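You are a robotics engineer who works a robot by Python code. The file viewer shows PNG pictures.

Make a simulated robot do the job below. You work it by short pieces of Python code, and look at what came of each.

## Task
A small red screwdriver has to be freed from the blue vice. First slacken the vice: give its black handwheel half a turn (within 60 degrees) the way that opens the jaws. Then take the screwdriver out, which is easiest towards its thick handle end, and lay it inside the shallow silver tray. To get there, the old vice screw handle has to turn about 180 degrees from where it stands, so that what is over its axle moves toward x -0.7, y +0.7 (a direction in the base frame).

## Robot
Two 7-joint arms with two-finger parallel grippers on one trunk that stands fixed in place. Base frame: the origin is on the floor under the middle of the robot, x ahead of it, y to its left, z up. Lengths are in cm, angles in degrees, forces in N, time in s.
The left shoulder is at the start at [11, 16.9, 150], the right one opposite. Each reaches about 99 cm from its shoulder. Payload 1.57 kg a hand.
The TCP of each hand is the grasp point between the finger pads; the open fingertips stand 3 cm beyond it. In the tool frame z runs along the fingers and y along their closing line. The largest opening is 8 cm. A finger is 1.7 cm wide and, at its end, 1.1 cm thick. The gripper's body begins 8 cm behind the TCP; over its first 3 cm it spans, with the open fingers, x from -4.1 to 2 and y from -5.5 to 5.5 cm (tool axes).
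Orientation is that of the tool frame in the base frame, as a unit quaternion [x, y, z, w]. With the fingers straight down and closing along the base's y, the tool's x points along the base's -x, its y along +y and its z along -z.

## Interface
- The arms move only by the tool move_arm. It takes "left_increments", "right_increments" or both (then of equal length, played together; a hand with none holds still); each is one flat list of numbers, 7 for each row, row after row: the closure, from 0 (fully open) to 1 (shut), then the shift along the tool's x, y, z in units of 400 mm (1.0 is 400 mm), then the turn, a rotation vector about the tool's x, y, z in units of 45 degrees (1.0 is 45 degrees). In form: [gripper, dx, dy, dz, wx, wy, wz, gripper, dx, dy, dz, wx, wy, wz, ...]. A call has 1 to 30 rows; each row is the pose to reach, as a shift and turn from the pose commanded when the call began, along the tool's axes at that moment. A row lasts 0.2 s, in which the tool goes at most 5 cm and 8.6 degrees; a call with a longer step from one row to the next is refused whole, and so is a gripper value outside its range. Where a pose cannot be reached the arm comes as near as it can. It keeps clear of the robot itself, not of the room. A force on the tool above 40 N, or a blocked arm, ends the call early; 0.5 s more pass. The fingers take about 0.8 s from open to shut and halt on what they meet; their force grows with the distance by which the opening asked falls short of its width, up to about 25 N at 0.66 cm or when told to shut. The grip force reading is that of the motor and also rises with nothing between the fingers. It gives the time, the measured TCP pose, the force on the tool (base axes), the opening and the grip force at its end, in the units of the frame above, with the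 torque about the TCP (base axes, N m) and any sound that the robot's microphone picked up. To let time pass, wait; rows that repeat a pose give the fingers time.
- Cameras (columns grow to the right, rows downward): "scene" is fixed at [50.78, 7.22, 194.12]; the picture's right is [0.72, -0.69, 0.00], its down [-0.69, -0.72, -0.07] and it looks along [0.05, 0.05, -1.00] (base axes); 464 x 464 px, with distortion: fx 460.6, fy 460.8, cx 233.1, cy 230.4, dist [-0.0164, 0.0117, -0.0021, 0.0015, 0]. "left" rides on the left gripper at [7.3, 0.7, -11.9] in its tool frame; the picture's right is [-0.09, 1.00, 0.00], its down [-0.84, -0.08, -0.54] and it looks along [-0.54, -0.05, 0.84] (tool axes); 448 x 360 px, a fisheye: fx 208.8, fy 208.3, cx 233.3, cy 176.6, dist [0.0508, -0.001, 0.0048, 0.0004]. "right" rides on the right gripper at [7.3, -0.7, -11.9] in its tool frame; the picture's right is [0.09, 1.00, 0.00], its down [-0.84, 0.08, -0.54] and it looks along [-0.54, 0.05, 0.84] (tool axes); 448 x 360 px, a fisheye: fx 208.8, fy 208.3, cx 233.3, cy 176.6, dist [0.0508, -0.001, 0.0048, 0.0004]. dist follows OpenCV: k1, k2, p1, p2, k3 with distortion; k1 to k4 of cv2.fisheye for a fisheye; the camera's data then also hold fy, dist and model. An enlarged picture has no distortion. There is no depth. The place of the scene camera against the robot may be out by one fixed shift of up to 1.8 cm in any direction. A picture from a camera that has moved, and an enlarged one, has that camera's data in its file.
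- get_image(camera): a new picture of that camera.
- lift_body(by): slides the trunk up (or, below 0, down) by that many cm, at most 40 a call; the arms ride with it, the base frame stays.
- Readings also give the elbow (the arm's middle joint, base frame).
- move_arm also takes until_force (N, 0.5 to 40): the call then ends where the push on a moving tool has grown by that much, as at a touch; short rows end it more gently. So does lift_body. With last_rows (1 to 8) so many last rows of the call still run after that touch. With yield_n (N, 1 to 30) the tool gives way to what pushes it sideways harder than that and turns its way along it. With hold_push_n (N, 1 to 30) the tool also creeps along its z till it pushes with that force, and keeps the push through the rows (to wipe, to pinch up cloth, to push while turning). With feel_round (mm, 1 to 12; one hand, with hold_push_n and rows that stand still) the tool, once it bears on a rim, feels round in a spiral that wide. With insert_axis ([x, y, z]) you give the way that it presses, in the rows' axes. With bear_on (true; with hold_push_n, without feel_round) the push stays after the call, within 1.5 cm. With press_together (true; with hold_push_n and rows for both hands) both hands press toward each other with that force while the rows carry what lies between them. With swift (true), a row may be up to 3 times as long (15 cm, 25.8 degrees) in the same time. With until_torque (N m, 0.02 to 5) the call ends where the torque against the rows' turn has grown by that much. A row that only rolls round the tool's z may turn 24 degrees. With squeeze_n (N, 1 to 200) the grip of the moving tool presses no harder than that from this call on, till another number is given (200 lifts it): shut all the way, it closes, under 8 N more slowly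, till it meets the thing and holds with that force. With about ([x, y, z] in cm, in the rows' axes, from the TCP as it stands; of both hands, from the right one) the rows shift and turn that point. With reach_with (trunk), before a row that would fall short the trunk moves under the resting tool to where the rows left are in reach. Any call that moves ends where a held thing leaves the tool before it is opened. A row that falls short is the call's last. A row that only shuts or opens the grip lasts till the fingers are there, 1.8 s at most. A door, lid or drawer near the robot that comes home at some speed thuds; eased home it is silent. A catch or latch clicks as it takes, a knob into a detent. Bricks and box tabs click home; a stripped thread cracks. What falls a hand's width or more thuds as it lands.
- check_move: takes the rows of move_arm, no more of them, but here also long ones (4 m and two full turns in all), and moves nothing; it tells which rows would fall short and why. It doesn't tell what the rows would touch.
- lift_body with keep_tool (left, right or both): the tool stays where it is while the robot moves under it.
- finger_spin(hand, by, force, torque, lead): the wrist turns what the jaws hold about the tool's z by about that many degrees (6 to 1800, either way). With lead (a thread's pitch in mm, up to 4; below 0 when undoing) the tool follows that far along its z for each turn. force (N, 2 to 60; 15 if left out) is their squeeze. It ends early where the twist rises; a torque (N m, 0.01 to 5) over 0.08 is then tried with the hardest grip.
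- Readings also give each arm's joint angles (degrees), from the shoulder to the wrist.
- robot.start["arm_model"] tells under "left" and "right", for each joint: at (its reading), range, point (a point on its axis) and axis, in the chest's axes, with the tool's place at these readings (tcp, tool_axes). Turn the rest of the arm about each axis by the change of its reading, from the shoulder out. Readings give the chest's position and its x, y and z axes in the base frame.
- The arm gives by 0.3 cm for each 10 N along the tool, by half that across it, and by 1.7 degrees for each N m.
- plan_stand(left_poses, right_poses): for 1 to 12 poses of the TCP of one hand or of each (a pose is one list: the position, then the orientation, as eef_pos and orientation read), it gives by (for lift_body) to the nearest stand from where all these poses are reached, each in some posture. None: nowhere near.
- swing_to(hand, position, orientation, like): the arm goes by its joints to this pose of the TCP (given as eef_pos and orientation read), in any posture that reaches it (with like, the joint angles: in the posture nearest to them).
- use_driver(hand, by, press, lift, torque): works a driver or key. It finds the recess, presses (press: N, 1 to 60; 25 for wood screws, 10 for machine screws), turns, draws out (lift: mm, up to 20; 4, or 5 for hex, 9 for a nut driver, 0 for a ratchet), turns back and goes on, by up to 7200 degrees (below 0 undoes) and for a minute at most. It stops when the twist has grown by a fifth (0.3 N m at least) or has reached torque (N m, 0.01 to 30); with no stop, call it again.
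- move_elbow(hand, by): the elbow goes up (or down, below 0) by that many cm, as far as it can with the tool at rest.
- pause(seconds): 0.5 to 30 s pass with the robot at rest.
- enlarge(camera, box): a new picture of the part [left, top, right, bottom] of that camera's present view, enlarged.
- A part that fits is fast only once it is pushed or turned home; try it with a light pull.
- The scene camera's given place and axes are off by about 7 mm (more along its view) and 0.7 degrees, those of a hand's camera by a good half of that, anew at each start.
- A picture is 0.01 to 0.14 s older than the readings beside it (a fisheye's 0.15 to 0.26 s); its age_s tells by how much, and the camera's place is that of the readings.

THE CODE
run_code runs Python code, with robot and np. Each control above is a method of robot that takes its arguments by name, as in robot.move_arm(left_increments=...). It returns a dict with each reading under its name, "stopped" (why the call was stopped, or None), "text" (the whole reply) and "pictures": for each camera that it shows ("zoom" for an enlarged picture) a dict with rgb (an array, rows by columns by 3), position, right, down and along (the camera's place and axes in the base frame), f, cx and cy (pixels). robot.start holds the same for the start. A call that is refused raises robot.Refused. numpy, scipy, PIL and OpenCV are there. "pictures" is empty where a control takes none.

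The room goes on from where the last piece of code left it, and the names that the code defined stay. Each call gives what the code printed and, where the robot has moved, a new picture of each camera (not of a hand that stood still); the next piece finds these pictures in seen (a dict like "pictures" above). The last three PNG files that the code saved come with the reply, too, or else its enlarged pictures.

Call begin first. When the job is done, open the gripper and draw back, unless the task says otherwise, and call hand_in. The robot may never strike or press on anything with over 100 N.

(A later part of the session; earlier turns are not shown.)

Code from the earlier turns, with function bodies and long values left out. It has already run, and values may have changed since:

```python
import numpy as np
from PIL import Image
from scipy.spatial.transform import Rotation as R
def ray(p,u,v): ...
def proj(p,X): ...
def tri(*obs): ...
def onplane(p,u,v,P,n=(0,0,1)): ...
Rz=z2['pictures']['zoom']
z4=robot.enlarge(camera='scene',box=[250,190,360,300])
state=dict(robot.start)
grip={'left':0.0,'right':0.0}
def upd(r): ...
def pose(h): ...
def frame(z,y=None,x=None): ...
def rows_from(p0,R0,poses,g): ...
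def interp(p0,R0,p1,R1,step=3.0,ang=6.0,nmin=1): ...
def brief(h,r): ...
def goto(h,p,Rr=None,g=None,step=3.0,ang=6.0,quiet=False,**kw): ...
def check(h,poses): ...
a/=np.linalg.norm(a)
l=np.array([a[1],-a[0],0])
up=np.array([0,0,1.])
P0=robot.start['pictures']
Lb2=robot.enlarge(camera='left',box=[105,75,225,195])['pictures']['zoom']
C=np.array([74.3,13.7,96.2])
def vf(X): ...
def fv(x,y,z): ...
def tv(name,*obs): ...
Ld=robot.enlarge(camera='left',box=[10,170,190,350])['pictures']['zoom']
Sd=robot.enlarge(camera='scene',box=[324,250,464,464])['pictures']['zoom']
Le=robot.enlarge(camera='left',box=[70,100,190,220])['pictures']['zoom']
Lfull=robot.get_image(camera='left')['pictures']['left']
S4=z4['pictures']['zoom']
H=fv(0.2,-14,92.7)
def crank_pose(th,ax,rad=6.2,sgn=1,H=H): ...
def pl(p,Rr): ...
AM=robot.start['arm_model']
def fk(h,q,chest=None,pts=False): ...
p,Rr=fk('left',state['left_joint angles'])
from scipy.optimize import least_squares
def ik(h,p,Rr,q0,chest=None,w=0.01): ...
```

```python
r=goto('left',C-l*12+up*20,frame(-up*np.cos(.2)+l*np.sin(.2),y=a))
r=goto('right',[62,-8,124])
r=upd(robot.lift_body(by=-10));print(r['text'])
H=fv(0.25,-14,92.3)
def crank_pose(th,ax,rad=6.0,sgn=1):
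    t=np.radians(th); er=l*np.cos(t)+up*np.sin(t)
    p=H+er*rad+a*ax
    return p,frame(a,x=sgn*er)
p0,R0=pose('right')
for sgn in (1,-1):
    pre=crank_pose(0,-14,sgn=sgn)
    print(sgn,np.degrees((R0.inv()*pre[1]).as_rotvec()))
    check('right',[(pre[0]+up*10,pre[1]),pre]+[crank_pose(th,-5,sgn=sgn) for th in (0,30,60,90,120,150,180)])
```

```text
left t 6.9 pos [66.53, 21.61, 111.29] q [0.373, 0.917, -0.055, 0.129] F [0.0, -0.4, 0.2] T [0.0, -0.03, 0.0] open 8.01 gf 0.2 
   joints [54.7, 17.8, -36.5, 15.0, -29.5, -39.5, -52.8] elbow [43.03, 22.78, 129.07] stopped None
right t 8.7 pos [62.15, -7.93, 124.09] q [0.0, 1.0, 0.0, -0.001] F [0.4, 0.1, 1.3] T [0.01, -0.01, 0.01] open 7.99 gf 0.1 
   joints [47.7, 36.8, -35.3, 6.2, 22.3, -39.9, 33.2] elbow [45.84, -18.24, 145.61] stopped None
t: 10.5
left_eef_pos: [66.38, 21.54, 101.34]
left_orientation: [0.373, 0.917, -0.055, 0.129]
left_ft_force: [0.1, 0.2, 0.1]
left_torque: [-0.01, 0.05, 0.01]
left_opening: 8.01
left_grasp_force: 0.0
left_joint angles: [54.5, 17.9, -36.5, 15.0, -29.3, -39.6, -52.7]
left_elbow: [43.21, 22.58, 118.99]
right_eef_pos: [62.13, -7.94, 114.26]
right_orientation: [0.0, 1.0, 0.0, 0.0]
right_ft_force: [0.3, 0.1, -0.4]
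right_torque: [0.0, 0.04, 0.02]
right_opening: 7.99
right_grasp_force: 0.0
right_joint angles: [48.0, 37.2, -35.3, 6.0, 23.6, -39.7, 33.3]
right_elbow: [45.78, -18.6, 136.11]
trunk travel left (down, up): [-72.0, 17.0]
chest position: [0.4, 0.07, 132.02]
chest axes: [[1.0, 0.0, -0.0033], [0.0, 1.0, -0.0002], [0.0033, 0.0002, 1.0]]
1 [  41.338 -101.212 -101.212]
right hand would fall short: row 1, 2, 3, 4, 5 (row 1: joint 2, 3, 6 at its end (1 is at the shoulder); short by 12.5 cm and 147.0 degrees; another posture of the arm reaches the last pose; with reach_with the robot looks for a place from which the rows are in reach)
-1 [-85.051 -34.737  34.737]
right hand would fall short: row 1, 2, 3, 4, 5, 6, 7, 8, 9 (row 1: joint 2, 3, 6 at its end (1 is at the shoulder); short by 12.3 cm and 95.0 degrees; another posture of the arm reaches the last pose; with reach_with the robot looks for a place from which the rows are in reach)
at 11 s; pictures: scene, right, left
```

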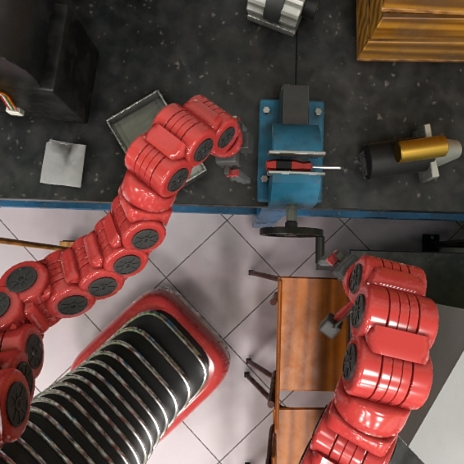

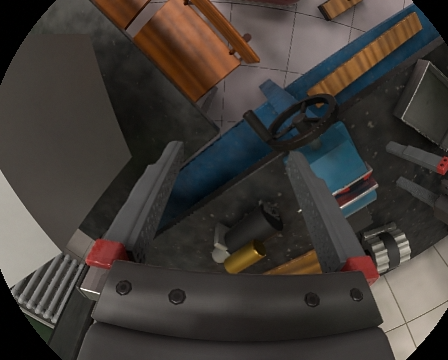

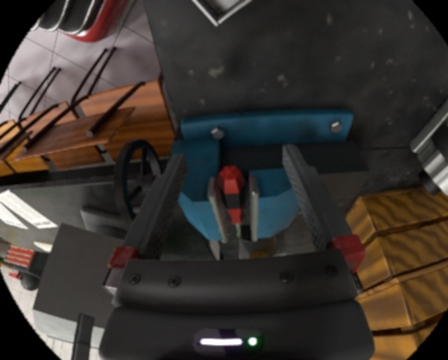

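```python
def chk(h,poses):
    p0,R0=pose(h)
    r=robot.check_move(**{h+'_increments':rows_from(p0,R0,poses,grip[h])})
    return r['text']
def tilt_pose(p,tilt,roll):
    # tilt 0 = down, 90 = along a ; roll 0 => tool x=-l
    t=np.radians(tilt); z=-up*np.cos(t)+a*np.sin(t)
    return np.array(p,float),frame(z,x=-l)*R.from_rotvec([0,0,np.radians(roll)])
pre=crank_pose(0,-11)
print(pre[0])
for roll in (0,90,-90,180,-180):
    f=roll
    path=[tilt_pose([66,-6,108],10,0),tilt_pose([67,-5,107],30,f*0.33),tilt_pose([65,-6,105],55,f*0.66),tilt_pose(pre[0]+up*6,75,f),tilt_pose(pre[0],90,f)]
    t=[(crank_pose(th,-5)[0],tilt_pose([0,0,0],90,f-th)[1]) for th in (0,45,90,135,180)]
    print(roll,chk('right',path+t))
    q=np.array(state['right_joint angles'])
    for pp in path+t:
        q,e=ik('right',*pp,q,w=0.003);print('   ',np.round(q),round(e,1),np.round(fk('right',q,None,True)[3]))
```

```text
[61.261 -8.527 92.3  ]
0 right hand would fall short: row 2, 3, 4, 5, 6, 7, 8, 9, 10 (row 2: joint 3, 6 at its end (1 is at the shoulder); short by 1.6 cm and 20.0 degrees; another posture of the arm reaches the last pose; with reach_with the robot looks for a place from which the rows are in reach)
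    [ 36.  37. -29.  -1.  22. -29.  66.] 0.0 [ 47. -16. 137.]
    [ 51.  37. -36.  -2.  35. -21.  60.] 0.4 [ 45. -20. 135.]
    [ 64.  30. -36. -11.  93. -10. -29.] 2.2 [ 44. -30. 128.]
    [ 89.   8. -31. -10.  63.  -8. -65.] 0.0 [ 34. -37. 107.]
    [ 81.   6. -21.  -5.  60. -18. -69.] 0.0 [ 32. -34. 100.]
    [ 66.   6. -20.  -2.  70. -19. -64.] 0.0 [ 36. -29. 100.]
    [  79.    4.  -26.   -3.   55.  -16. -106.] 0.0 [ 34. -29. 102.]
    [ 104.   -6.  -27.   -3.    6.  -15. -134.] 0.0 [ 31. -26. 102.]
    [ 141.  -14.  -15.   -4.  -38.  -15. -172.] 0.6 [ 27. -23. 101.]
    [ 141.  -13.  -16.  -11.  -76.   -9. -172.] 5.0 [ 26. -24. 100.]
90 right hand would fall short: row 2, 3, 4, 5 (row 2: joint 3, 6 at its end (1 is at the shoulder); short by 1.5 cm and 33.0 degrees; another posture of the arm reaches the last pose; with reach_with the robot looks for a place from which the rows are in reach)
    [ 36.  37. -29.  -1.  22. -29.  66.] 0.0 [ 47. -16. 137.]
    [ 51.  37. -36.  -2.  35. -21.  89.] 0.4 [ 45. -20. 135.]
    [ 64.  30. -36. -11.  93. -10.  30.] 2.2 [ 44. -30. 128.]
    [ 89.   8. -31. -10.  63.  -8.  24.] 0.0 [ 34. -37. 107.]
    [ 81.   6. -21.  -5.  61. -18.  20.] 0.0 [ 32. -34. 100.]
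    [ 65.   7. -20.  -2.  71. -19.  25.] 0.0 [ 36. -29. 100.]
    [ 76.   5. -25.  -5.  67. -15. -26.] 0.0 [ 35. -30. 102.]
    [ 86.   1. -26.  -6.  53. -12. -74.] 0.0 [ 32. -28. 101.]
    [  99.   -5.  -23.   -5.   26.  -12. -110.] 0.0 [ 29. -25.  99.]
    [ 106.   -8.  -19.   -2.   12.  -16. -153.] 0.0 [ 27. -22.  98.]
-90 right hand would fall short: row 2, 3, 4, 5, 6, 7, 8, 9 (row 2: joint 3, 6 at its end (1 is at the shoulder); short by 1.6 cm and 35.0 degrees; another posture of the arm reaches the last pose; with reach_with the robot looks for a place from which the rows are in reach)
    [ 36.  37. -29.  -1.  22. -29.  66.] 0.0 [ 47. -16. 137.]
    [ 51.  37. -36.  -2.  35. -21.  30.] 0.4 [ 45. -20. 135.]
    [ 64.  30. -36. -11.  93. -10. -89.] 2.2 [ 44. -30. 128.]
    [  91.    8.  -33.   -8.   42.   -9. -132.] 0.0 [ 34. -37. 108.]
    [  94.    0.  -24.   -0.   30.  -20. -139.] 0.0 [ 30. -31. 100.]
    [  75.    1.  -24.    5.   41.  -22. -132.] 0.0 [ 34. -25. 100.]
    [  19.    5.    1.   22.   87.  -22. -122.] 0.0 [ 30. -22.  94.]
    [  10.    4.    7.   26.   87.  -19. -151.] 0.0 [ 29. -22.  94.]
    [  -9.    2.   17.   28.   80.  -11. -172.] 1.2 [ 28. -24.  97.]
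    [-33.   0.   7.  22. -73.   4. -93.] 0.0 [ 23. -12.  93.]
180 right hand would fall short: row 2, 3, 4, 5, 6 (row 2: joint 3, 6 at its end (1 is at the shoulder); short by 1.4 cm and 54.0 degrees; another posture of the arm reaches the last pose; with reach_with the robot looks for a place from which the rows are in reach)
    [ 36.  37. -29.  -1.  22. -29.  66.] 0.0 [ 47. -16. 137.]
    [ 51.  37. -36.  -2.  35. -21. 119.] 0.4 [ 45. -20. 135.]
    [ 64.  30. -36. -11.  93. -10.  89.] 2.2 [ 44. -30. 128.]
    [ 89.   8. -30. -11.  71.  -8. 105.] 0.0 [ 34. -37. 107.]
    [ 77.   7. -20.  -6.  69. -19. 103.] 0.0 [ 33. -35. 101.]
    [ 62.   8. -19.  -5.  82. -19. 105.] 0.0 [ 37. -30. 101.]
    [ 76.   5. -25.  -5.  68. -15.  63.] 0.0 [ 35. -30. 102.]
    [ 86.   1. -26.  -7.  55. -12.  14.] 0.0 [ 32. -29. 101.]
    [ 92.  -3. -22.  -7.  46. -12. -36.] 0.0 [ 30. -26.  98.]
    [ 88.  -3. -19.  -5.  47. -14. -82.] 0.0 [ 28. -24.  97.]
-180 right hand would fall short: row 2, 3, 4, 5, 6 (row 2: joint 3, 6 at its end (1 is at the shoulder); short by 1.5 cm and 59.0 degrees; another posture of the arm reaches the last pose; with reach_with the robot looks for a place from which the rows are in reach)
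    [ 36.  37. -29.  -1.  22. -29.  66.] 0.0 [ 47. -16. 137.]
    [ 51.  37. -36.  -2.  35. -21.   0.] 0.4 [ 45. -20. 135.]
    [  64.   30.  -36.  -11.   93.  -10. -148.] 2.2 [ 44. -30. 128.]
    [  80.   11.  -36.   -1.   18.  -15. -172.] 7.9 [ 39. -33. 112.]
    [ 141.  -12.  -25.   -9.  -64.  -13. -172.] 7.5 [ 26. -31. 103.]
    [ 141.  -15.  -22.   -8.  -73.  -13. -172.] 8.8 [ 29. -27. 104.]
    [  92.   -4.  -35.  -10. -138.    2. -109.] 0.0 [ 35. -26. 107.]
    [ 106.   -8.  -32.  -15. -141.   -3. -163.] 0.0 [ 32. -27. 105.]
    [  97.   -4.  -33.  -17. -164.   -5. -172.] 6.0 [ 34. -27. 106.]
    [  57.    6.  -36.   -9. -164.   -3. -172.] 18.1 [ 41. -18. 110.]
at 11 s; pictures: scene
```

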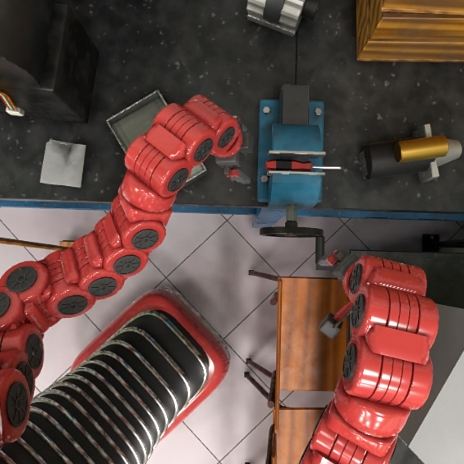

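```python
r=upd(robot.lift_body(by=16));brief('right',r);brief('left',r)
for roll in (90,180):
    f=roll
    path=[tilt_pose([66,-6,110],0,0),tilt_pose([67,-5,108],30,f*0.33),tilt_pose([65,-6,106],55,f*0.66),tilt_pose(pre[0]+up*12,75,f),tilt_pose(pre[0]+up*10,90,f)]
    print(roll,chk('right',path))
    q=np.array(state['right_joint angles'])
    for pp in path:
        q,e=ik('right',*pp,q,w=0.003);print('   ',np.round(q),round(e,1),np.round(fk('right',q,None,True)[3]))
```

```text
right t 13.0 pos [62.14, -7.97, 130.09] q [0.0, 1.0, 0.0, -0.001] F [-0.4, 0.1, -0.2] T [-0.01, 0.02, 0.0] open 7.99 gf 0.1 
   joints [48.0, 37.5, -35.2, 5.8, 24.2, -39.6, 33.3] elbow [45.55, -18.4, 152.06] stopped None
left t 13.0 pos [66.63, 21.55, 117.21] q [0.373, 0.917, -0.055, 0.128] F [-1.3, 0.6, -0.8] T [0.01, -0.04, 0.01] open 8.01 gf 0.0 
   joints [54.5, 18.0, -36.3, 15.0, -28.7, -39.6, -52.4] elbow [43.17, 22.63, 134.97] stopped None
90 right hand would fall short: row 2, 3, 4, 5 (row 2: joint 2, 3 at its end (1 is at the shoulder); short by 1.2 cm and 22.0 degrees; another posture of the arm reaches the last pose; with reach_with the robot looks for a place from which the rows are in reach)
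    [ 11.  30. -15.  -3.  -1. -26.  63.] 0.0 [ 52. -11. 144.]
    [ 30.  29. -21.  -8.  25. -11.  68.] 0.0 [ 52. -19. 143.]
    [ 63.  15. -27.  -7.  63.  -6.  21.] 0.0 [ 43. -32. 127.]
    [ 80.   7. -22.  -6.  58. -13.  25.] 0.0 [ 33. -35. 118.]
    [ 67.   6. -14.  -1.  69. -23.  24.] 0.0 [ 32. -31. 113.]
180 right hand would fall short: row 2, 3, 4, 5 (row 2: joint 2, 3 at its end (1 is at the shoulder); short by 0.9 cm and 28.0 degrees; another posture of the arm reaches the last pose; with reach_with the robot looks for a place from which the rows are in reach)
    [ 11.  30. -15.  -3.  -1. -26.  63.] 0.0 [ 52. -11. 144.]
    [ 29.  29. -20.  -8.  27. -11.  94.] 0.0 [ 52. -19. 143.]
    [ 63.  15. -27.  -8.  65.  -6.  77.] 0.0 [ 43. -33. 127.]
    [ 77.   8. -21.  -7.  69. -13. 104.] 0.0 [ 34. -35. 118.]
    [ 62.   8. -13.  -4.  78. -23. 105.] 0.0 [ 34. -32. 114.]
at 13 s; pictures: scene, right, left
```

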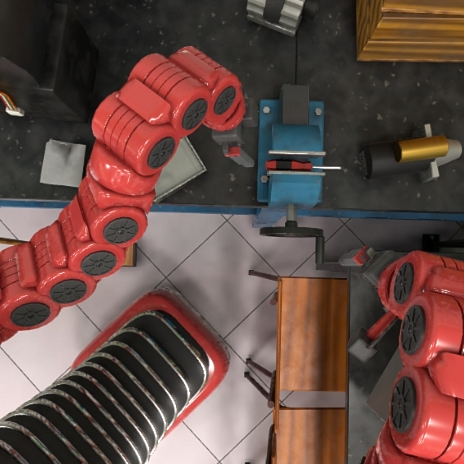

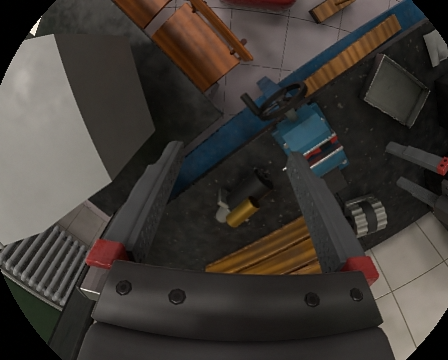

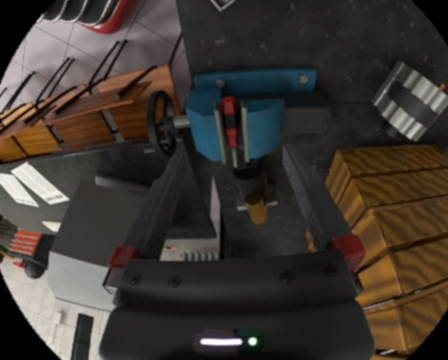

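```python
tp=tilt_pose(pre[0]+up*20-l*3,90,180)
qg,e=ik('right',*tp,np.array([62,8,-13,-4,78,-23,105.]),w=0.003);print(qg,e,tp[0])
q0=np.array(state['right_joint angles'])
for s in np.linspace(0,1,9):
    q=q0+(qg-q0)*s
    P=fk('right',q,None,True)
    print(round(s,2),[tuple(np.round(P[i]).astype(int).tolist()) for i in (3,4,5,7)])
```

```text
[ 90.869   3.8   -23.656  -8.675  58.483 -14.066 101.086] 2.3061359977880524e-05 [ 59.119  -6.427 112.3  ]
0.0 [(45, -19, 152), (50, -16, 154), (62, -9, 151), (62, -9, 130)]
0.12 [(47, -25, 148), (52, -23, 150), (64, -16, 145), (61, -10, 125)]
0.25 [(46, -30, 144), (52, -29, 145), (63, -23, 138), (61, -11, 121)]
0.38 [(45, -34, 139), (51, -35, 138), (61, -28, 131), (60, -11, 118)]
0.5 [(43, -37, 134), (48, -38, 132), (58, -30, 125), (60, -11, 116)]
0.62 [(40, -39, 129), (44, -39, 126), (54, -31, 119), (60, -11, 114)]
0.75 [(36, -39, 124), (41, -39, 120), (50, -29, 115), (60, -10, 113)]
0.88 [(33, -37, 120), (37, -36, 116), (47, -26, 113), (60, -9, 112)]
1.0 [(30, -35, 117), (34, -32, 113), (44, -22, 112), (59, -6, 112)]
at 13 s; pictures: none, as the robot has not moved
```

```python
def mon_d(P):
    # distance of arm centreline to the monitor box (near face from (51,-35.5) to (75.4,-28.5), z 77..119)
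    A=np.array([51,-35.5]);u=np.array([24.4,7]);L=np.linalg.norm(u);u=u/L;n=np.array([u[1],-u[0]])
    best=1e9
    for i in range(1,len(P)-1):
        for s in np.linspace(0,1,8):
            X=P[i]*(1-s)+P[i+1]*s;d=X[:2]-A
            c=np.array([d@u,d@n,X[2]]);cl=np.clip(c,[0,0,60],[L,30,119]);best=min(best,np.linalg.norm(c-cl))
    return best
for st in ([62,-8,130],[64,2,114]):
  q0,e=ik('right',*(pose('right') if st[2]==130 else tilt_pose(st,0,0)),np.array(state['right_joint angles']),w=0.003)
  print('start',st,np.round(q0),e)
  for tg in ([60,0,112],[60,4,110],[58,2,108]):
    tp=tilt_pose(tg,90,180)
    qg,e=ik('right',*tp,np.array([62,8,-13,-4,78,-23,105.]),w=0.003)
    Ps=[fk('right',q0+(qg-q0)*s,None,True) for s in np.linspace(0,1,11)]
    print(tg,np.round(qg),round(e,2),'mon',np.round([mon_d(P) for P in Ps]),'minz',round(min(P[7][2] for P in Ps),1),'maxy',round(max(P[7][1] for P in Ps),1))
```

```text
start [62, -8, 130] [ 44.  37. -33.   5.  22. -39.  32.] 0.8102639299738379
[60, 0, 112] [ 85.   1. -23.  -7.  61. -13.  95.] 0.0 mon [26. 24. 21. 17. 11.  8.  5.  6. 10. 14. 18.] minz 111.5 maxy 0.0
[60, 4, 110] [ 77.  -0. -22.  -6.  65. -14.  92.] 0.0 mon [26. 24. 22. 18. 13.  9.  6.  8. 12. 16. 21.] minz 110.0 maxy 4.0
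[58, 2, 108] [ 82.  -0. -20.  -6.  61. -15.  92.] 0.0 mon [26. 23. 21. 16. 10.  6.  4.  7. 11. 16. 21.] minz 108.0 maxy 2.0
start [64, 2, 114] [  4.  32. -16.  -3.   2. -27.  72.] 2.332610434583382e-05
[60, 0, 112] [ 85.   1. -23.  -7.  61. -13.  95.] 0.0 mon [32. 28. 23. 18. 13.  9.  9. 11. 14. 17. 18.] minz 98.3 maxy 3.8
[60, 4, 110] [ 77.  -0. -22.  -6.  65. -14.  92.] 0.0 mon [32. 29. 24. 19. 14. 11. 11. 13. 16. 19. 21.] minz 98.4 maxy 7.0
[58, 2, 108] [ 82.  -0. -20.  -6.  61. -15.  92.] 0.0 mon [32. 28. 23. 17. 12.  9.  9. 12. 15. 19. 21.] minz 97.2 maxy 4.2
at 13 s; pictures: none, as the robot has not moved
```

```python
tp=tilt_pose([66,-2,111],0,0)
print(chk('right',[tp]))
r=goto('right',*tp)
print(r['text'][:300])
Ra=robot.enlarge(camera='right',box=[150,40,330,220])['pictures']['zoom']
```

```text
every row is in reach
right t 15.2 pos [66.23, -2.02, 111.01] q [0.379, 0.926, -0.001, -0.001] F [-0.9, 0.4, 0.4] T [0.02, -0.02, -0.01] open 7.99 gf 0.0 
   joints [25.7, 30.4, -27.5, -0.4, 0.8, -29.7, 73.8] elbow [49.28, -11.39, 141.0] stopped None
t: 15.2
left_eef_pos: [66.5, 21.67, 117.31]
left_orientation: [0.373, 0.917, -0.055, 0.129]
left_ft_force: [0.4, 0.3, 0.1]
left_torque: [0.0, -0.01, 0.02]
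left_opening: 8.01
left_grasp_force: 0.2
left_joint angles: [54.6, 17.7, -36.5, 15.0, -29.7, -39.5, -53.0]
left_elbow: [43.29, 22.55, 135.13]
rig
at 15 s; pictures: scene, right, 047_zoom.png
```

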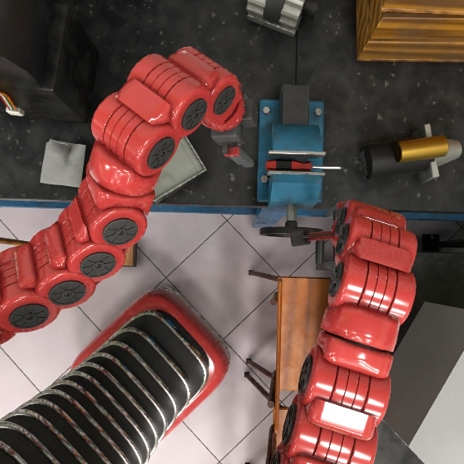

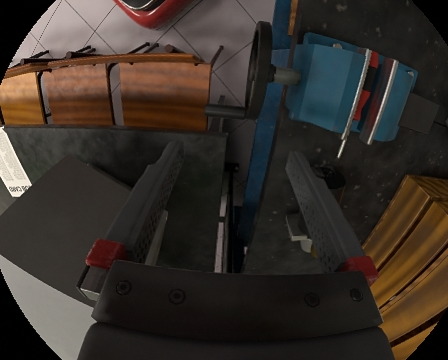

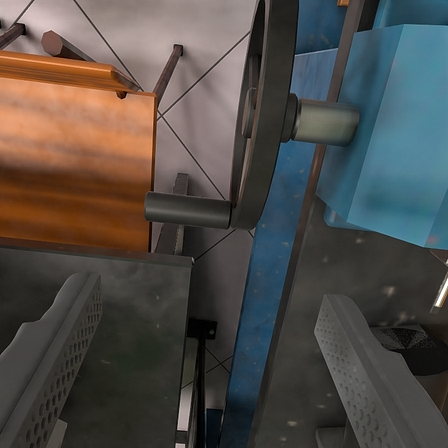

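```python
Rb=robot.enlarge(camera='right',box=[190,10,310,130])['pictures']['zoom']
print(vf(onplane(Ra,146,206,92.6)),vf(onplane(Ra,230,214,92.6)),vf(onplane(Ra,296,120,92.3)),vf(onplane(Ra,356,126,92.3)))
p0,R0=pose('right')
for end in ([64,-3,107],[62,-5,104],[61.3,-8.5,100]):
  for f in (0,90,180):
    path=[tilt_pose(p0+(np.array(end)-p0)*s,90*s,f*s) for s in np.linspace(0,1,11)[1:]]
    print(end,f,chk('right',path)[:170])
```

```text
[  6.087 -20.976  92.6  ] [  6.1  -15.08  92.6 ] [ -0.077 -11.606  92.3  ] [-0.094 -7.711 92.3  ]
[64, -3, 107] 0 every row is in reach
[64, -3, 107] 90 every row is in reach
[64, -3, 107] 180 every row is in reach
[62, -5, 104] 0 every row is in reach
[62, -5, 104] 90 every row is in reach
[62, -5, 104] 180 every row is in reach
[61.3, -8.5, 100] 0 every row is in reach
[61.3, -8.5, 100] 90 every row is in reach
[61.3, -8.5, 100] 180 every row is in reach
at 15 s; pictures: scene, 049_zoom.png
```

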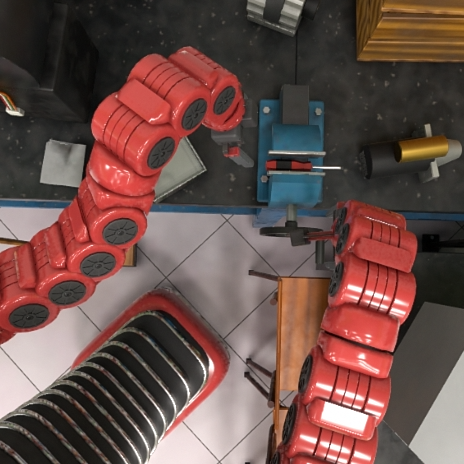

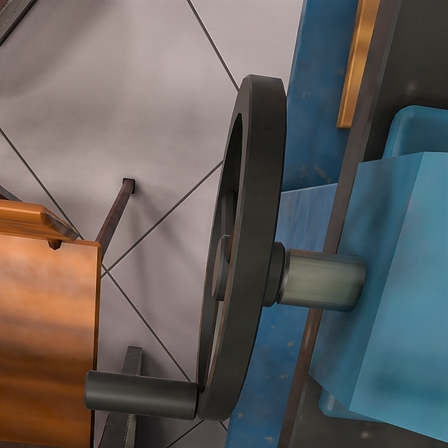

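```python
pS,_=pose('right');end=np.array([60,-4,104.])
def run_path(h,path,g=None,**kw):
    if g is not None: grip[h]=g
    p0,R0=pose(h);ps=[];pp,RR=p0,R0
    for q in path:
        ps+=interp(pp,RR,q[0],q[1],3.0,6.0);pp,RR=q
    while ps:
        ch,ps=ps[:30],ps[30:]
        r=upd(robot.move_arm(**{h+'_increments':rows_from(p0,R0,ch,grip[h])},**kw))
        p0,R0=ch[-1]
        if r['stopped']: break
    brief(h,r)
    pe,Re=pose(h);print('   miss',np.round(pe-path[-1][0],2),round(np.degrees((Re.inv()*path[-1][1]).magnitude()),1))
    return r
path=[tilt_pose(pS+(end-pS)*s,90*s,180*s) for s in np.linspace(0,1,11)[1:]]
print(chk('right',path))
r=run_path('right',path[:5])
print(mon_d(fk('right',state['right_joint angles'],None,True)))
print(chk('right',path[5:]))
```

```text
every row is in reach
right t 20.5 pos [62.93, -3.01, 107.49] q [0.851, 0.358, 0.355, -0.148] F [-0.1, -0.1, -0.3] T [0.0, 0.01, -0.01] open 7.99 gf 0.0 
   joints [17.7, 4.1, -30.0, 27.5, -19.9, -33.1, 110.8] elbow [32.82, -7.03, 121.8] stopped None
   miss [-0.19  0.   -0.02] 0.3
28.384754281069174
every row is in reach
at 20 s; pictures: scene, right
```

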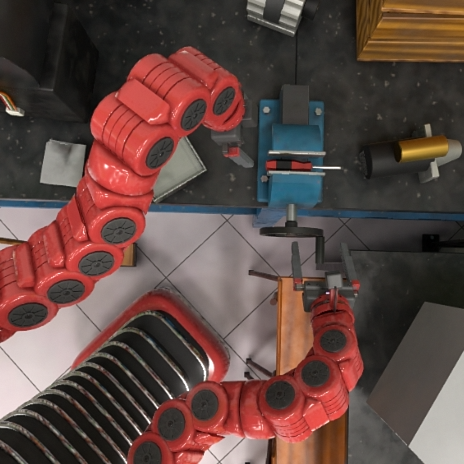

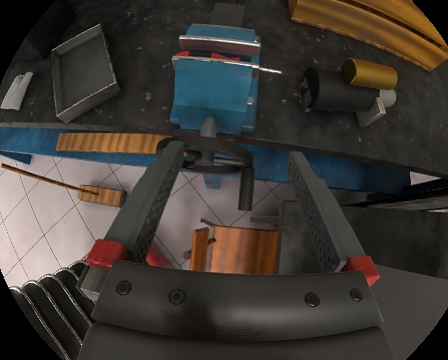

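```python
Rc=robot.enlarge(camera='right',box=[150,105,270,225])['pictures']['zoom']
Rc2=robot.enlarge(camera='right',box=[165,5,295,135])['pictures']['zoom']
r=run_path('right',path[5:])
print(mon_d(fk('right',state['right_joint angles'],None,True)))
```

```text
right t 25.0 pos [60.0, -3.76, 104.1] q [-0.654, 0.267, -0.267, 0.655] F [-0.4, 0.2, -0.1] T [-0.01, 0.01, -0.01] open 7.99 gf 0.1 
   joints [69.9, -6.4, -28.2, 18.5, 22.7, -33.2, 152.3] elbow [28.61, -11.12, 113.27] stopped None
   miss [0.   0.24 0.1 ] 0.1
15.626238990651379
at 25 s; pictures: scene, right, 064_zoom.png, 065_zoom.png
```

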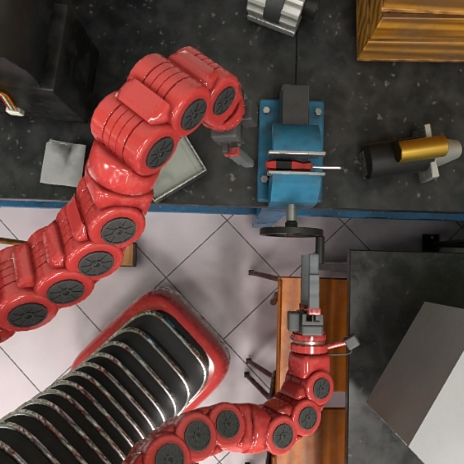

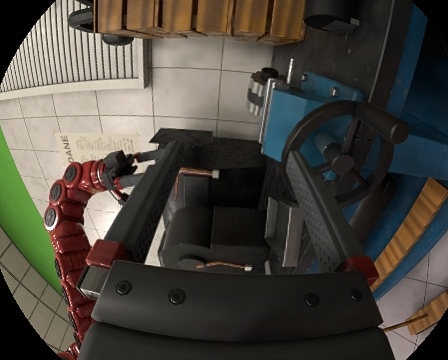

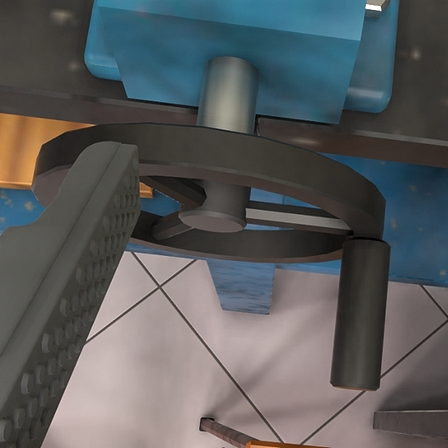

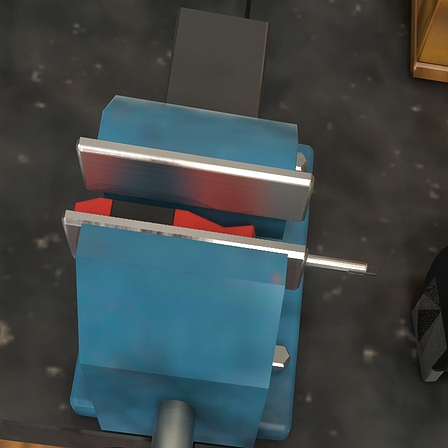

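```python
Rd=robot.enlarge(camera='right',box=[275,80,415,220])['pictures']['zoom']
tp=(fv(2.5,-27,104),frame(a,x=l))
print(chk('right',[tp]))
r=run_path('right',[tp])
r=upd(robot.lift_body(by=-11.5));brief('right',r);brief('left',r)
Re=robot.enlarge(camera='right',box=[163,40,303,180])['pictures']['zoom']
print(chk('right',[crank_pose(0,-13)]+[crank_pose(th,-5) for th in range(0,181,15)]))
```

```text
every row is in reach
right t 26.0 pos [57.23, -7.43, 103.86] q [0.655, -0.267, 0.266, -0.654] F [-0.6, 0.0, -0.7] T [0.0, 0.0, 0.0] open 7.99 gf 0.0 
   joints [73.1, -6.8, -26.9, 20.6, 24.1, -36.6, 153.5] elbow [27.52, -12.46, 112.91] stopped None
   miss [ 0.05 -0.1  -0.14] 0.2
right t 27.9 pos [57.1, -7.55, 92.55] q [-0.655, 0.267, -0.265, 0.656] F [-0.3, -0.1, -0.3] T [0.0, -0.01, 0.01] open 7.99 gf 0.0 
   joints [73.3, -6.9, -27.1, 20.6, 23.4, -36.8, 153.5] elbow [28.02, -12.32, 101.06] stopped None
left t 27.9 pos [66.59, 21.49, 105.91] q [0.373, 0.918, -0.055, 0.128] F [-0.1, 0.5, 0.2] T [-0.03, 0.0, 0.01] open 8.01 gf 0.1 
   joints [54.7, 18.0, -36.4, 14.9, -28.7, -39.5, -52.3] elbow [43.22, 22.59, 123.48] stopped None
right hand would fall short: row 14 (row 14: joint 3, 7 at its end (1 is at the shoulder); short by 0.5 cm and 140.0 degrees; another posture of the arm reaches the last pose; with reach_with the robot looks for a place from which the rows are in reach)
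at 28 s; pictures: scene, right, left, 068_zoom.png, 072_zoom.png
```

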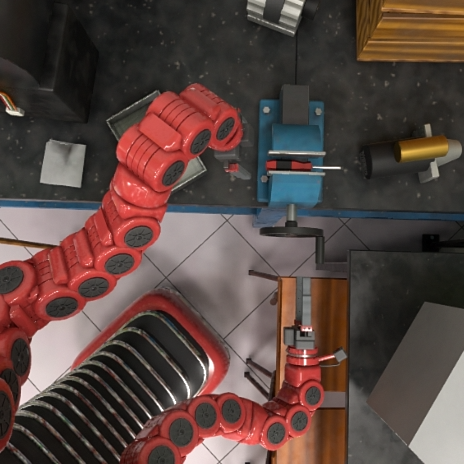

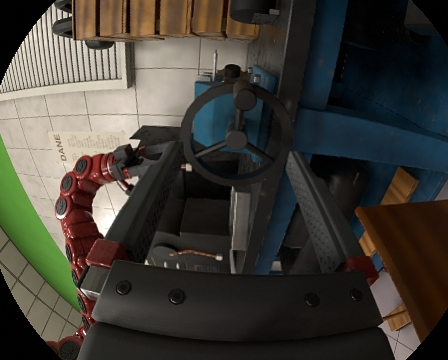

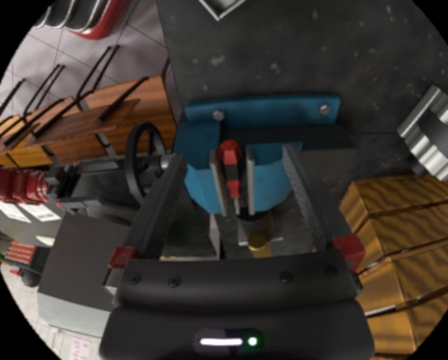

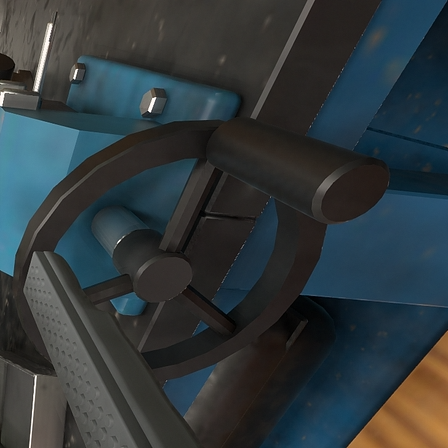

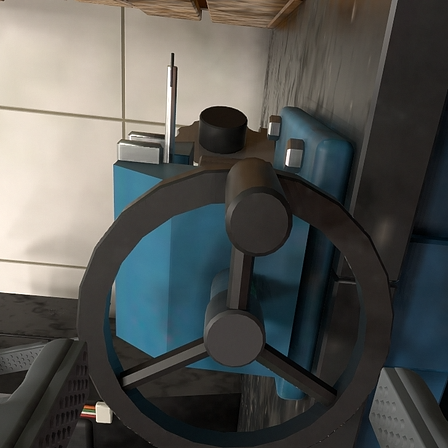

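```python
hub=tv('hub front',(Re,235,338),(Rd,163,277),(Rc,213,222),(Rb,222,268))
cend=tv('crank end',(Re,259,223),(Rd,355,192),(Rc,355,386),(Rb,89,390))
tv('hub front',(Re,235,338),(Rd,163,277));tv('crank end',(Re,259,223),(Rd,355,192))
tv('crank base',(Re,255,186),(Rb,197,400),(Rc,366,243),(Rd,232,150))
tv('shaft at body',(Rb,358,283),(Rc,233,72),(Rd,113,228))
# wheel outline in its front plane
pts=[(78,330),(93,250),(140,192),(200,168),(300,180),(360,232),(392,305),(385,365),(120,430),(350,425)]
Q=np.array([vf(onplane(Re,u,v,fv(0,-15.1,0),a)) for u,v in pts])[:,[0,2]]
A=np.c_[2*Q,np.ones(len(Q))];s=np.linalg.lstsq(A,(Q**2).sum(1),rcond=None)[0];print('circle',s[:2],np.sqrt(s[2]+s[:2]@s[:2]))
print('crank dia',np.linalg.norm(onplane(Re,225,223,cend,a)-onplane(Re,293,223,cend,a)))
# axis direction from the jaw plates
for nm,o1,o2 in [('near L',(Rc2,66,213),None),('near R',(Rc2,306,252),None),('far L',(Rc2,79,141),None),('far R',(Rc2,313,177),None)]:
    print(nm,vf(onplane(*o1,98.95)))
```

```text
hub front base [63.782  3.226 91.606] vice(l,a,z) [ -0.178 -14.842  91.606] err [0.36  0.451 0.161 0.298]
crank end base [63.895 -5.926 91.628] vice(l,a,z) [  6.309 -21.299  91.628] err [0.377 0.49  0.057 0.338]
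hub front base [63.151  1.919 92.019] vice(l,a,z) [  0.287 -16.217  92.019] err [0.023 0.023]
crank end base [63.231 -6.82  92.068] vice(l,a,z) [  6.461 -22.403  92.068] err [0.049 0.049]
crank base base [68.137 -1.607 91.518] vice(l,a,z) [  6.315 -15.245  91.518] err [0.319 0.284 0.224 0.553]
shaft at body base [68.858  8.434 90.843] vice(l,a,z) [-0.2   -7.57  90.843] err [0.18  0.361 0.521]
circle [-0.444 92.021] 7.275766983943205
crank dia 2.0567953610382457
near L [-5.582 -1.433 98.95 ]
near R [ 6.618 -2.22  98.95 ]
far L [-5.514  3.085 98.95 ]
far R [ 6.832  2.497 98.95 ]
at 28 s; pictures: none, as the robot has not moved
```

```python
H=fv(0,-14,91.8)
def look(cam,X,half=60):
    p=robot.get_image(camera=cam)['pictures'][cam]
    u,v=proj(p,X);h,w=p['rgb'].shape[:2]
    u=min(max(u,half),w-half);v=min(max(v,half),h-half)
    z=robot.enlarge(camera=cam,box=[int(u-half),int(v-half),int(u+half),int(v+half)])['pictures']['zoom']
    z=dict(z)
    if cam!='scene': z['tool']=pose(cam)
    return z
print(chk('right',[crank_pose(th,-13,6.3) for th in range(0,91,15)]))
r=run_path('right',[crank_pose(0,-13,6.3)])
V0=look('right',H-a*3+l*3,55)
r=run_path('right',[crank_pose(th,-13,6.3) for th in range(15,91,15)])
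V90=look('right',H-a*3+l*3,60)
print(chk('right',[crank_pose(th,-13,6.3) for th in range(90,181,15)]))
```

```text
every row is in reach
right t 29.1 pos [59.84, -9.98, 91.8] q [-0.653, 0.269, -0.267, 0.655] F [-0.1, 0.1, 0.7] T [-0.03, -0.01, 0.0] open 7.99 gf 0.1 
   joints [78.3, -4.4, -26.0, 17.2, 25.3, -34.5, 153.8] elbow [28.91, -15.78, 100.71] stopped None
   miss [-0.06  0.01  0.  ] 0.3
right t 33.3 pos [55.57, -5.58, 98.05] q [0.654, 0.275, 0.652, -0.269] F [0.6, -0.6, 0.1] T [0.0, -0.04, 0.01] open 7.99 gf 0.0 
   joints [46.0, -6.0, -23.4, 26.5, 44.1, -34.3, 82.5] elbow [23.44, -9.97, 100.71] stopped None
   miss [ 0.17 -0.   -0.05] 0.6
every row is in reach
at 33 s; pictures: scene, right, 078_zoom.png, 081_zoom.png
```

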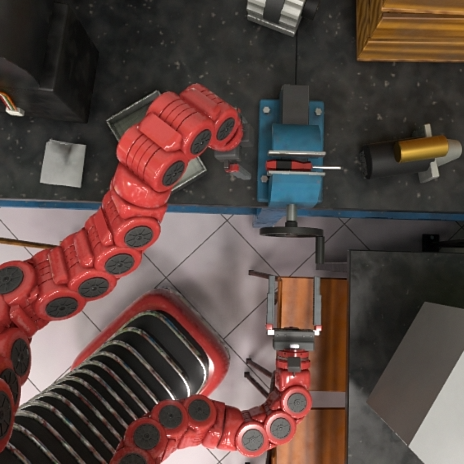

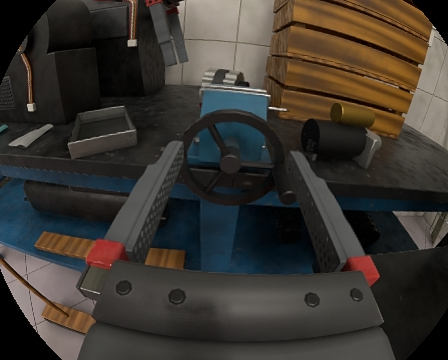

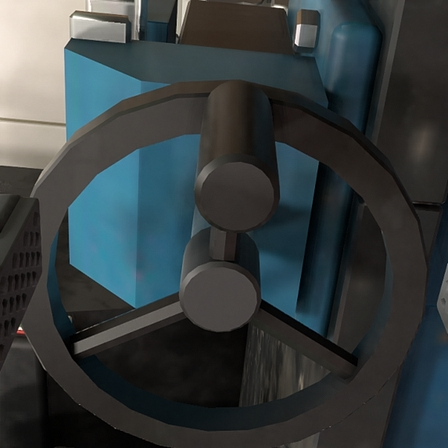

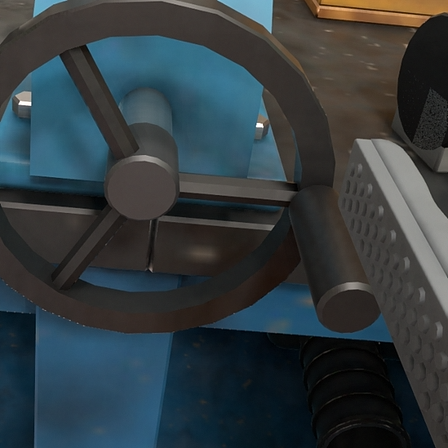

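```python
V90b=look('right',fv(1,-2,97),55)
r=run_path('right',[crank_pose(th,-13,6.3) for th in range(105,181,15)])
V180=look('right',H-a*3+l*3,60)
```

```text
right t 37.5 pos [50.85, -1.26, 91.37] q [0.266, 0.654, 0.657, 0.266] F [0.5, 1.1, -0.1] T [-0.04, -0.01, 0.0] open 7.99 gf 0.0 
   joints [35.9, -6.4, -12.0, 23.9, 68.5, -28.1, -14.4] elbow [16.26, -10.77, 96.17] stopped None
   miss [-0.05 -0.09 -0.43] 0.4
at 38 s; pictures: scene, right, 085_zoom.png, 088_zoom.png
```

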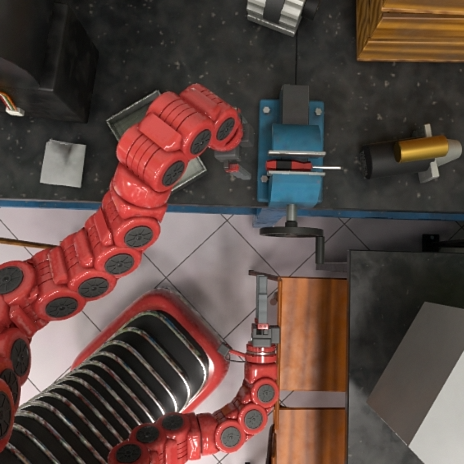

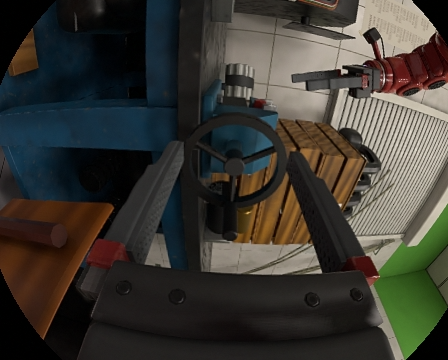

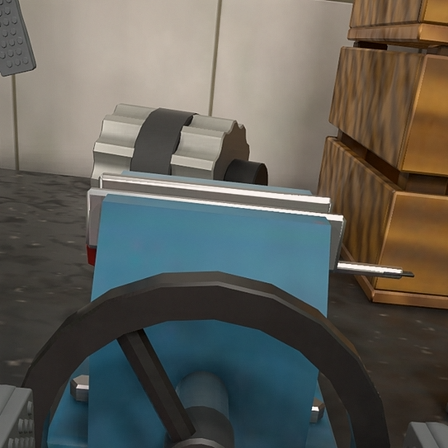

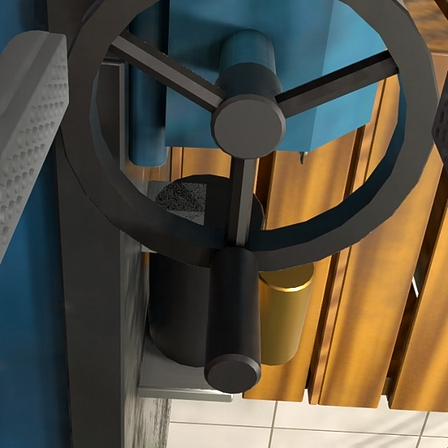

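```python
def corr(p,x):
    q=dict(p);M=np.column_stack([p['right'],p['down'],p['along']])
    M2=M@R.from_rotvec(np.radians(x[3:6])).as_matrix()
    q['position']=np.array(p['position'])+M@x[:3];q['right'],q['down'],q['along']=M2.T
    return q
obsR={
 'hub':[(Re,235,338),(Rd,163,277),(Rc,212,222),(Rb,223,268),(V0,220,297),(V90,141,188),(V180,248,126)],
 'cend':[(Re,259,223),(Rd,355,192),(Rc,355,384),(Rb,90,390),(V0,237,197),(V90,349,308),(V180,233,375)],
 'tip':[(Re,172,53),(Rc2,376,273),(V90b,414,274),(V180,301,165),(Rd,57,3)][:4],
 'nearL':[(Rc2,66,212),(V90b,89,190),(Rz,288,254)],
 'nearR':[(Rc2,306,253),(V90b,345,217),(Rz,161,328),(V0,72,16),(Re,119,143)],
 'farL':[(Rc2,79,140),(V90b,102,175),(Rz,303,290)],
 'farR':[(Rc2,313,177),(V90b,331,199),(Rz,178,356)],
}
def ba(obs):
    names=list(obs)
    X0=np.concatenate([tri(*obs[n])[0] for n in names])
    def f(x):
        res=[x[:3]/0.4*0.1,x[3:6]/0.4*0.1]
        for i,n in enumerate(names):
            X=x[6+3*i:9+3*i]
            for p,u,v in obs[n]:
                o,d=ray(corr(p,x[:6]),u,v);e=X-o;res.append(e-d*(e@d))
        return np.concatenate(res)
    s=least_squares(f,np.r_[np.zeros(6),X0],loss='soft_l1',f_scale=0.15)
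    print('mount',s.x[:6]);out={}
    for i,n in enumerate(names):
        X=s.x[6+3*i:9+3*i];out[n]=X
        print(n,vf(X),tri(*[(corr(p,s.x[:6]),u,v) for p,u,v in obs[n]])[1])
    return s.x[:6],out
xR,PR=ba(obsR)
print('radius',np.linalg.norm((vf(PR['cend'])-vf(PR['hub']))[[0,2]]))
for k in ('near','far'):
    d=PR[k+'R']-PR[k+'L'];print(k,np.degrees(np.arctan2(d@a,d@l)),np.linalg.norm(d))
```

```text
mount [-0.377 -0.464  0.773 -0.499  0.031  0.298]
hub [ -0.143 -14.952  92.101] [0.206 0.108 0.167 0.227 0.097 0.02  0.148]
cend [  6.132 -21.12   92.105] [0.237 0.173 0.298 0.175 0.047 0.026 0.188]
tip [10.33  -1.231 96.438] [0.245 0.229 0.012 0.127]
nearL [-5.692 -2.379 99.045] [0.402 0.09  0.339]
nearR [ 5.903 -2.905 99.083] [0.29  0.083 0.027 0.203 0.262]
farL [-5.615  2.089 99.009] [0.341 0.074 0.276]
farR [ 6.104  1.444 99.099] [0.295 0.138 0.173]
radius 6.274953066193496
near -2.5974940591597395 11.606816856240485
far -3.1524798687655107 11.737062765248709
at 38 s; pictures: none, as the robot has not moved
```

```python
H=fv(0.0,-14,92.1);RAD=6.25
r=run_path('right',[crank_pose(th,-13,RAD) for th in range(165,89,-15)])
r=run_path('right',[crank_pose(th,-13,RAD) for th in range(75,-1,-15)],g=0.45)
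print(chk('right',[crank_pose(0,-5.3,RAD)]+[crank_pose(th,-5.3,RAD) for th in range(15,166,15)]))
r=run_path('right',[crank_pose(0,-9.5,RAD)])
V=look('right',pose('right')[0]+a*3,55)
print(vf(pose('right')[0]))
```

```text
right t 41.6 pos [55.39, -5.41, 98.65] q [0.653, 0.276, 0.651, -0.272] F [1.4, -0.2, 0.3] T [0.0, -0.01, 0.01] open 7.99 gf 0.0 
   joints [43.7, -5.6, -22.0, 26.9, 47.4, -33.7, 85.7] elbow [23.33, -10.77, 100.11] stopped None
   miss [-0.01  0.17  0.3 ] 0.4
right t 45.7 pos [59.76, -10.23, 92.11] q [-0.653, 0.267, -0.269, 0.656] F [-0.2, -0.4, 0.5] T [0.02, 0.01, -0.01] open 4.4 gf 0.1 
   joints [73.6, -3.3, -24.1, 17.4, 32.5, -33.9, 156.6] elbow [28.61, -16.43, 99.96] stopped None
   miss [-0.1  -0.27  0.01] 0.3
every row is in reach
right t 47.2 pos [62.56, -7.16, 92.05] q [0.655, -0.268, 0.266, -0.654] F [0.6, 0.6, -0.1] T [-0.01, 0.01, -0.01] open 4.4 gf 0.2 
   joints [71.7, -2.4, -25.3, 15.1, 31.4, -30.7, 155.0] elbow [29.48, -15.69, 100.07] stopped None
   miss [ 0.25  0.3  -0.05] 0.2
[  6.22  -23.114  92.05 ]
at 47 s; pictures: scene, right, 095_zoom.png
```

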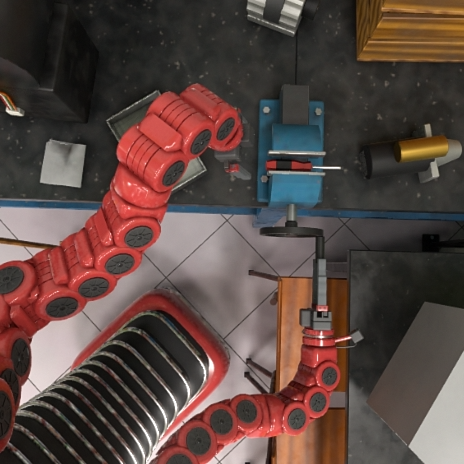

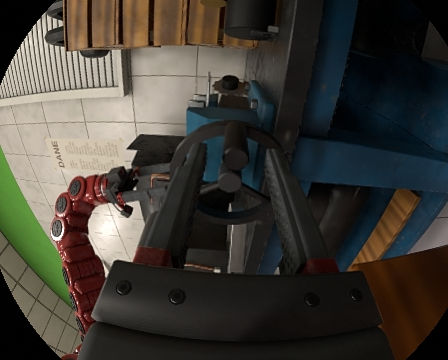

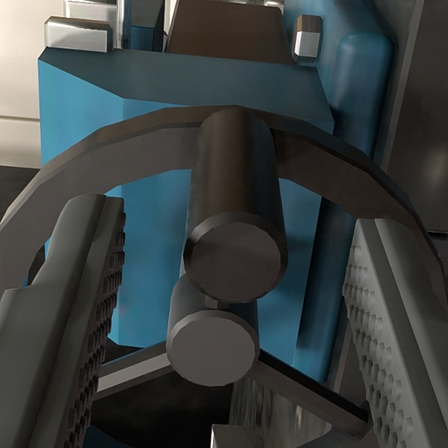

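```python
r=run_path('right',[crank_pose(0,-5.4,RAD)],until_force=8)
print(vf(pose('right')[0]))
V=look('right',pose('right')[0]+a*2,55)
```

```text
right t 49.2 pos [65.2, -4.55, 91.99] q [0.655, -0.268, 0.266, -0.654] F [0.4, -0.2, -0.4] T [-0.01, 0.01, 0.01] open 4.4 gf 0.1 
   joints [72.1, -0.9, -26.1, 11.6, 32.1, -27.0, 152.4] elbow [31.32, -15.97, 100.74] stopped None
   miss [ 0.02 -0.02 -0.11] 0.2
[  6.278 -19.402  91.99 ]
at 49 s; pictures: scene, right, 099_zoom.png
```

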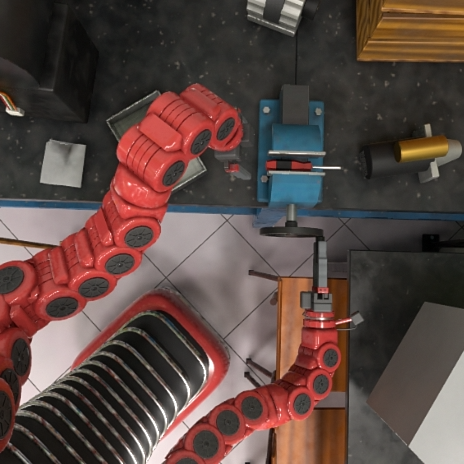

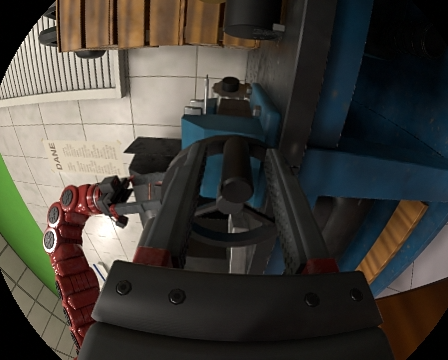

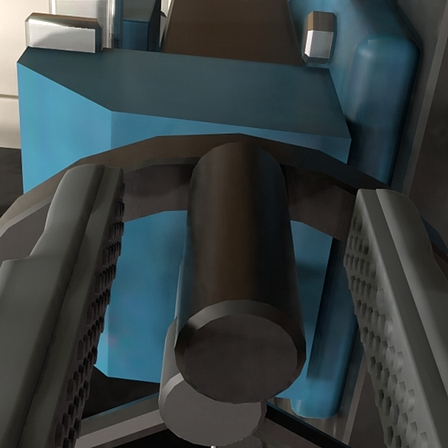

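```python
Lbefore=look('left',fv(-2,-0.5,97),45)
grip['right']=1.0
r=upd(robot.move_arm(right_increments=[1,0,0,0,0,0,0]*4,squeeze_n=18));brief('right',r);print(vf(pose('right')[0]))
V=look('right',pose('right')[0]+a*1,55)
```

```text
right t 51.2 pos [65.18, -4.53, 91.98] q [-0.655, 0.268, -0.265, 0.655] F [2.2, -0.5, 1.0] T [-0.17, 0.28, 0.09] open 2.01 gf 15.3 
   joints [72.1, -0.9, -26.1, 11.5, 32.3, -27.0, 152.4] elbow [31.02, -15.75, 100.5] stopped None
[  6.25  -19.402  91.98 ]
at 51 s; pictures: scene, right, 102_zoom.png, 105_zoom.png
```

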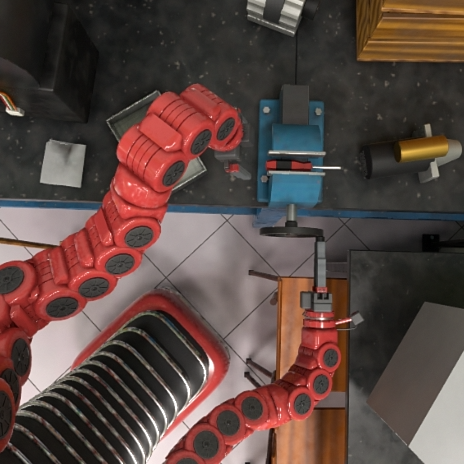

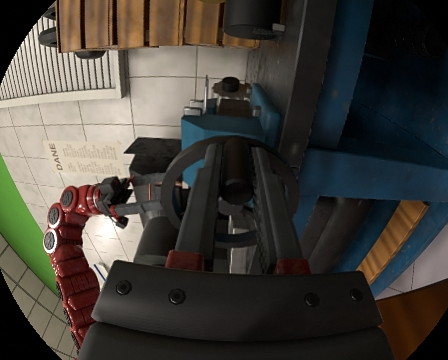

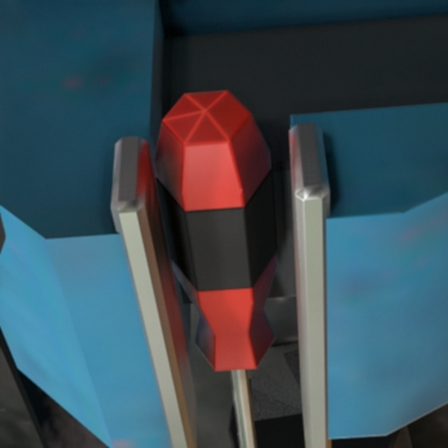

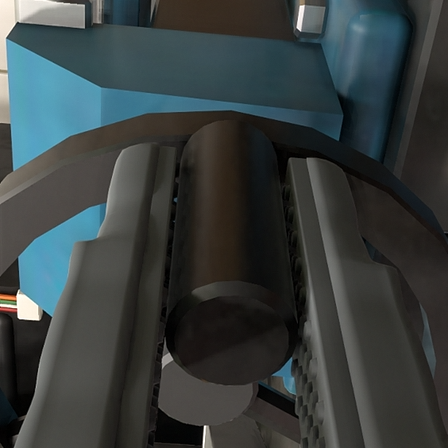

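```python
def turn(deg,step=2.5,dx=0,dy=0,dz=0,rad=RAD):
    n=int(np.ceil(abs(deg)/step));rows=[]
    for i in range(1,n+1):
        s=i/n;rows+=[1.0,dx*s/40,dy*s/40,dz*s/40,0,0,-deg*s/45]
    r=upd(robot.move_arm(right_increments=rows,about=[-rad,0,0]))
    p,Rr=pose('right');v=vf(p);F=Rr.inv().apply(r['right_ft_force']);Tq=Rr.inv().apply(r['right_torque'])
    x=Rr.apply([1,0,0])
    print('t',r['t'],'vice',v,'ang pos',round(np.degrees(np.arctan2(v[2]-92.1,v[0])),1),'rad',round(np.hypot(v[0],v[2]-92.1),2),'roll',round(np.degrees(np.arctan2(x[2],x@l)),1),'F tool',F,'T tool',Tq,'open',r['right_opening'],r['stopped'])
    extra=[s for s in r['text'].split('\n') if not any(s.startswith(k) for k in('t:','left_','right_','trunk','chest'))]
    if extra: print(extra)
    return r
r=turn(10);r=turn(10)
```

```text
t 52.4 vice [  6.279 -19.374  93.06 ] ang pos 8.7 rad 6.35 roll 9.6 F tool [-1.03   6.004  3.622] T tool [-0.185 -0.052 -0.032] open 2.01 None
["right joints allow a turn about the tool's z of: [30.0, -320.0]"]
t 53.6 vice [  6.031 -19.421  94.15 ] ang pos 18.8 rad 6.37 roll 19.6 F tool [-2.604  4.071 -2.448] T tool [-0.103 -0.047  0.001] open 2.01 None
["right joints allow a turn about the tool's z of: [40.0, -320.0]"]
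at 54 s; pictures: scene, right
```

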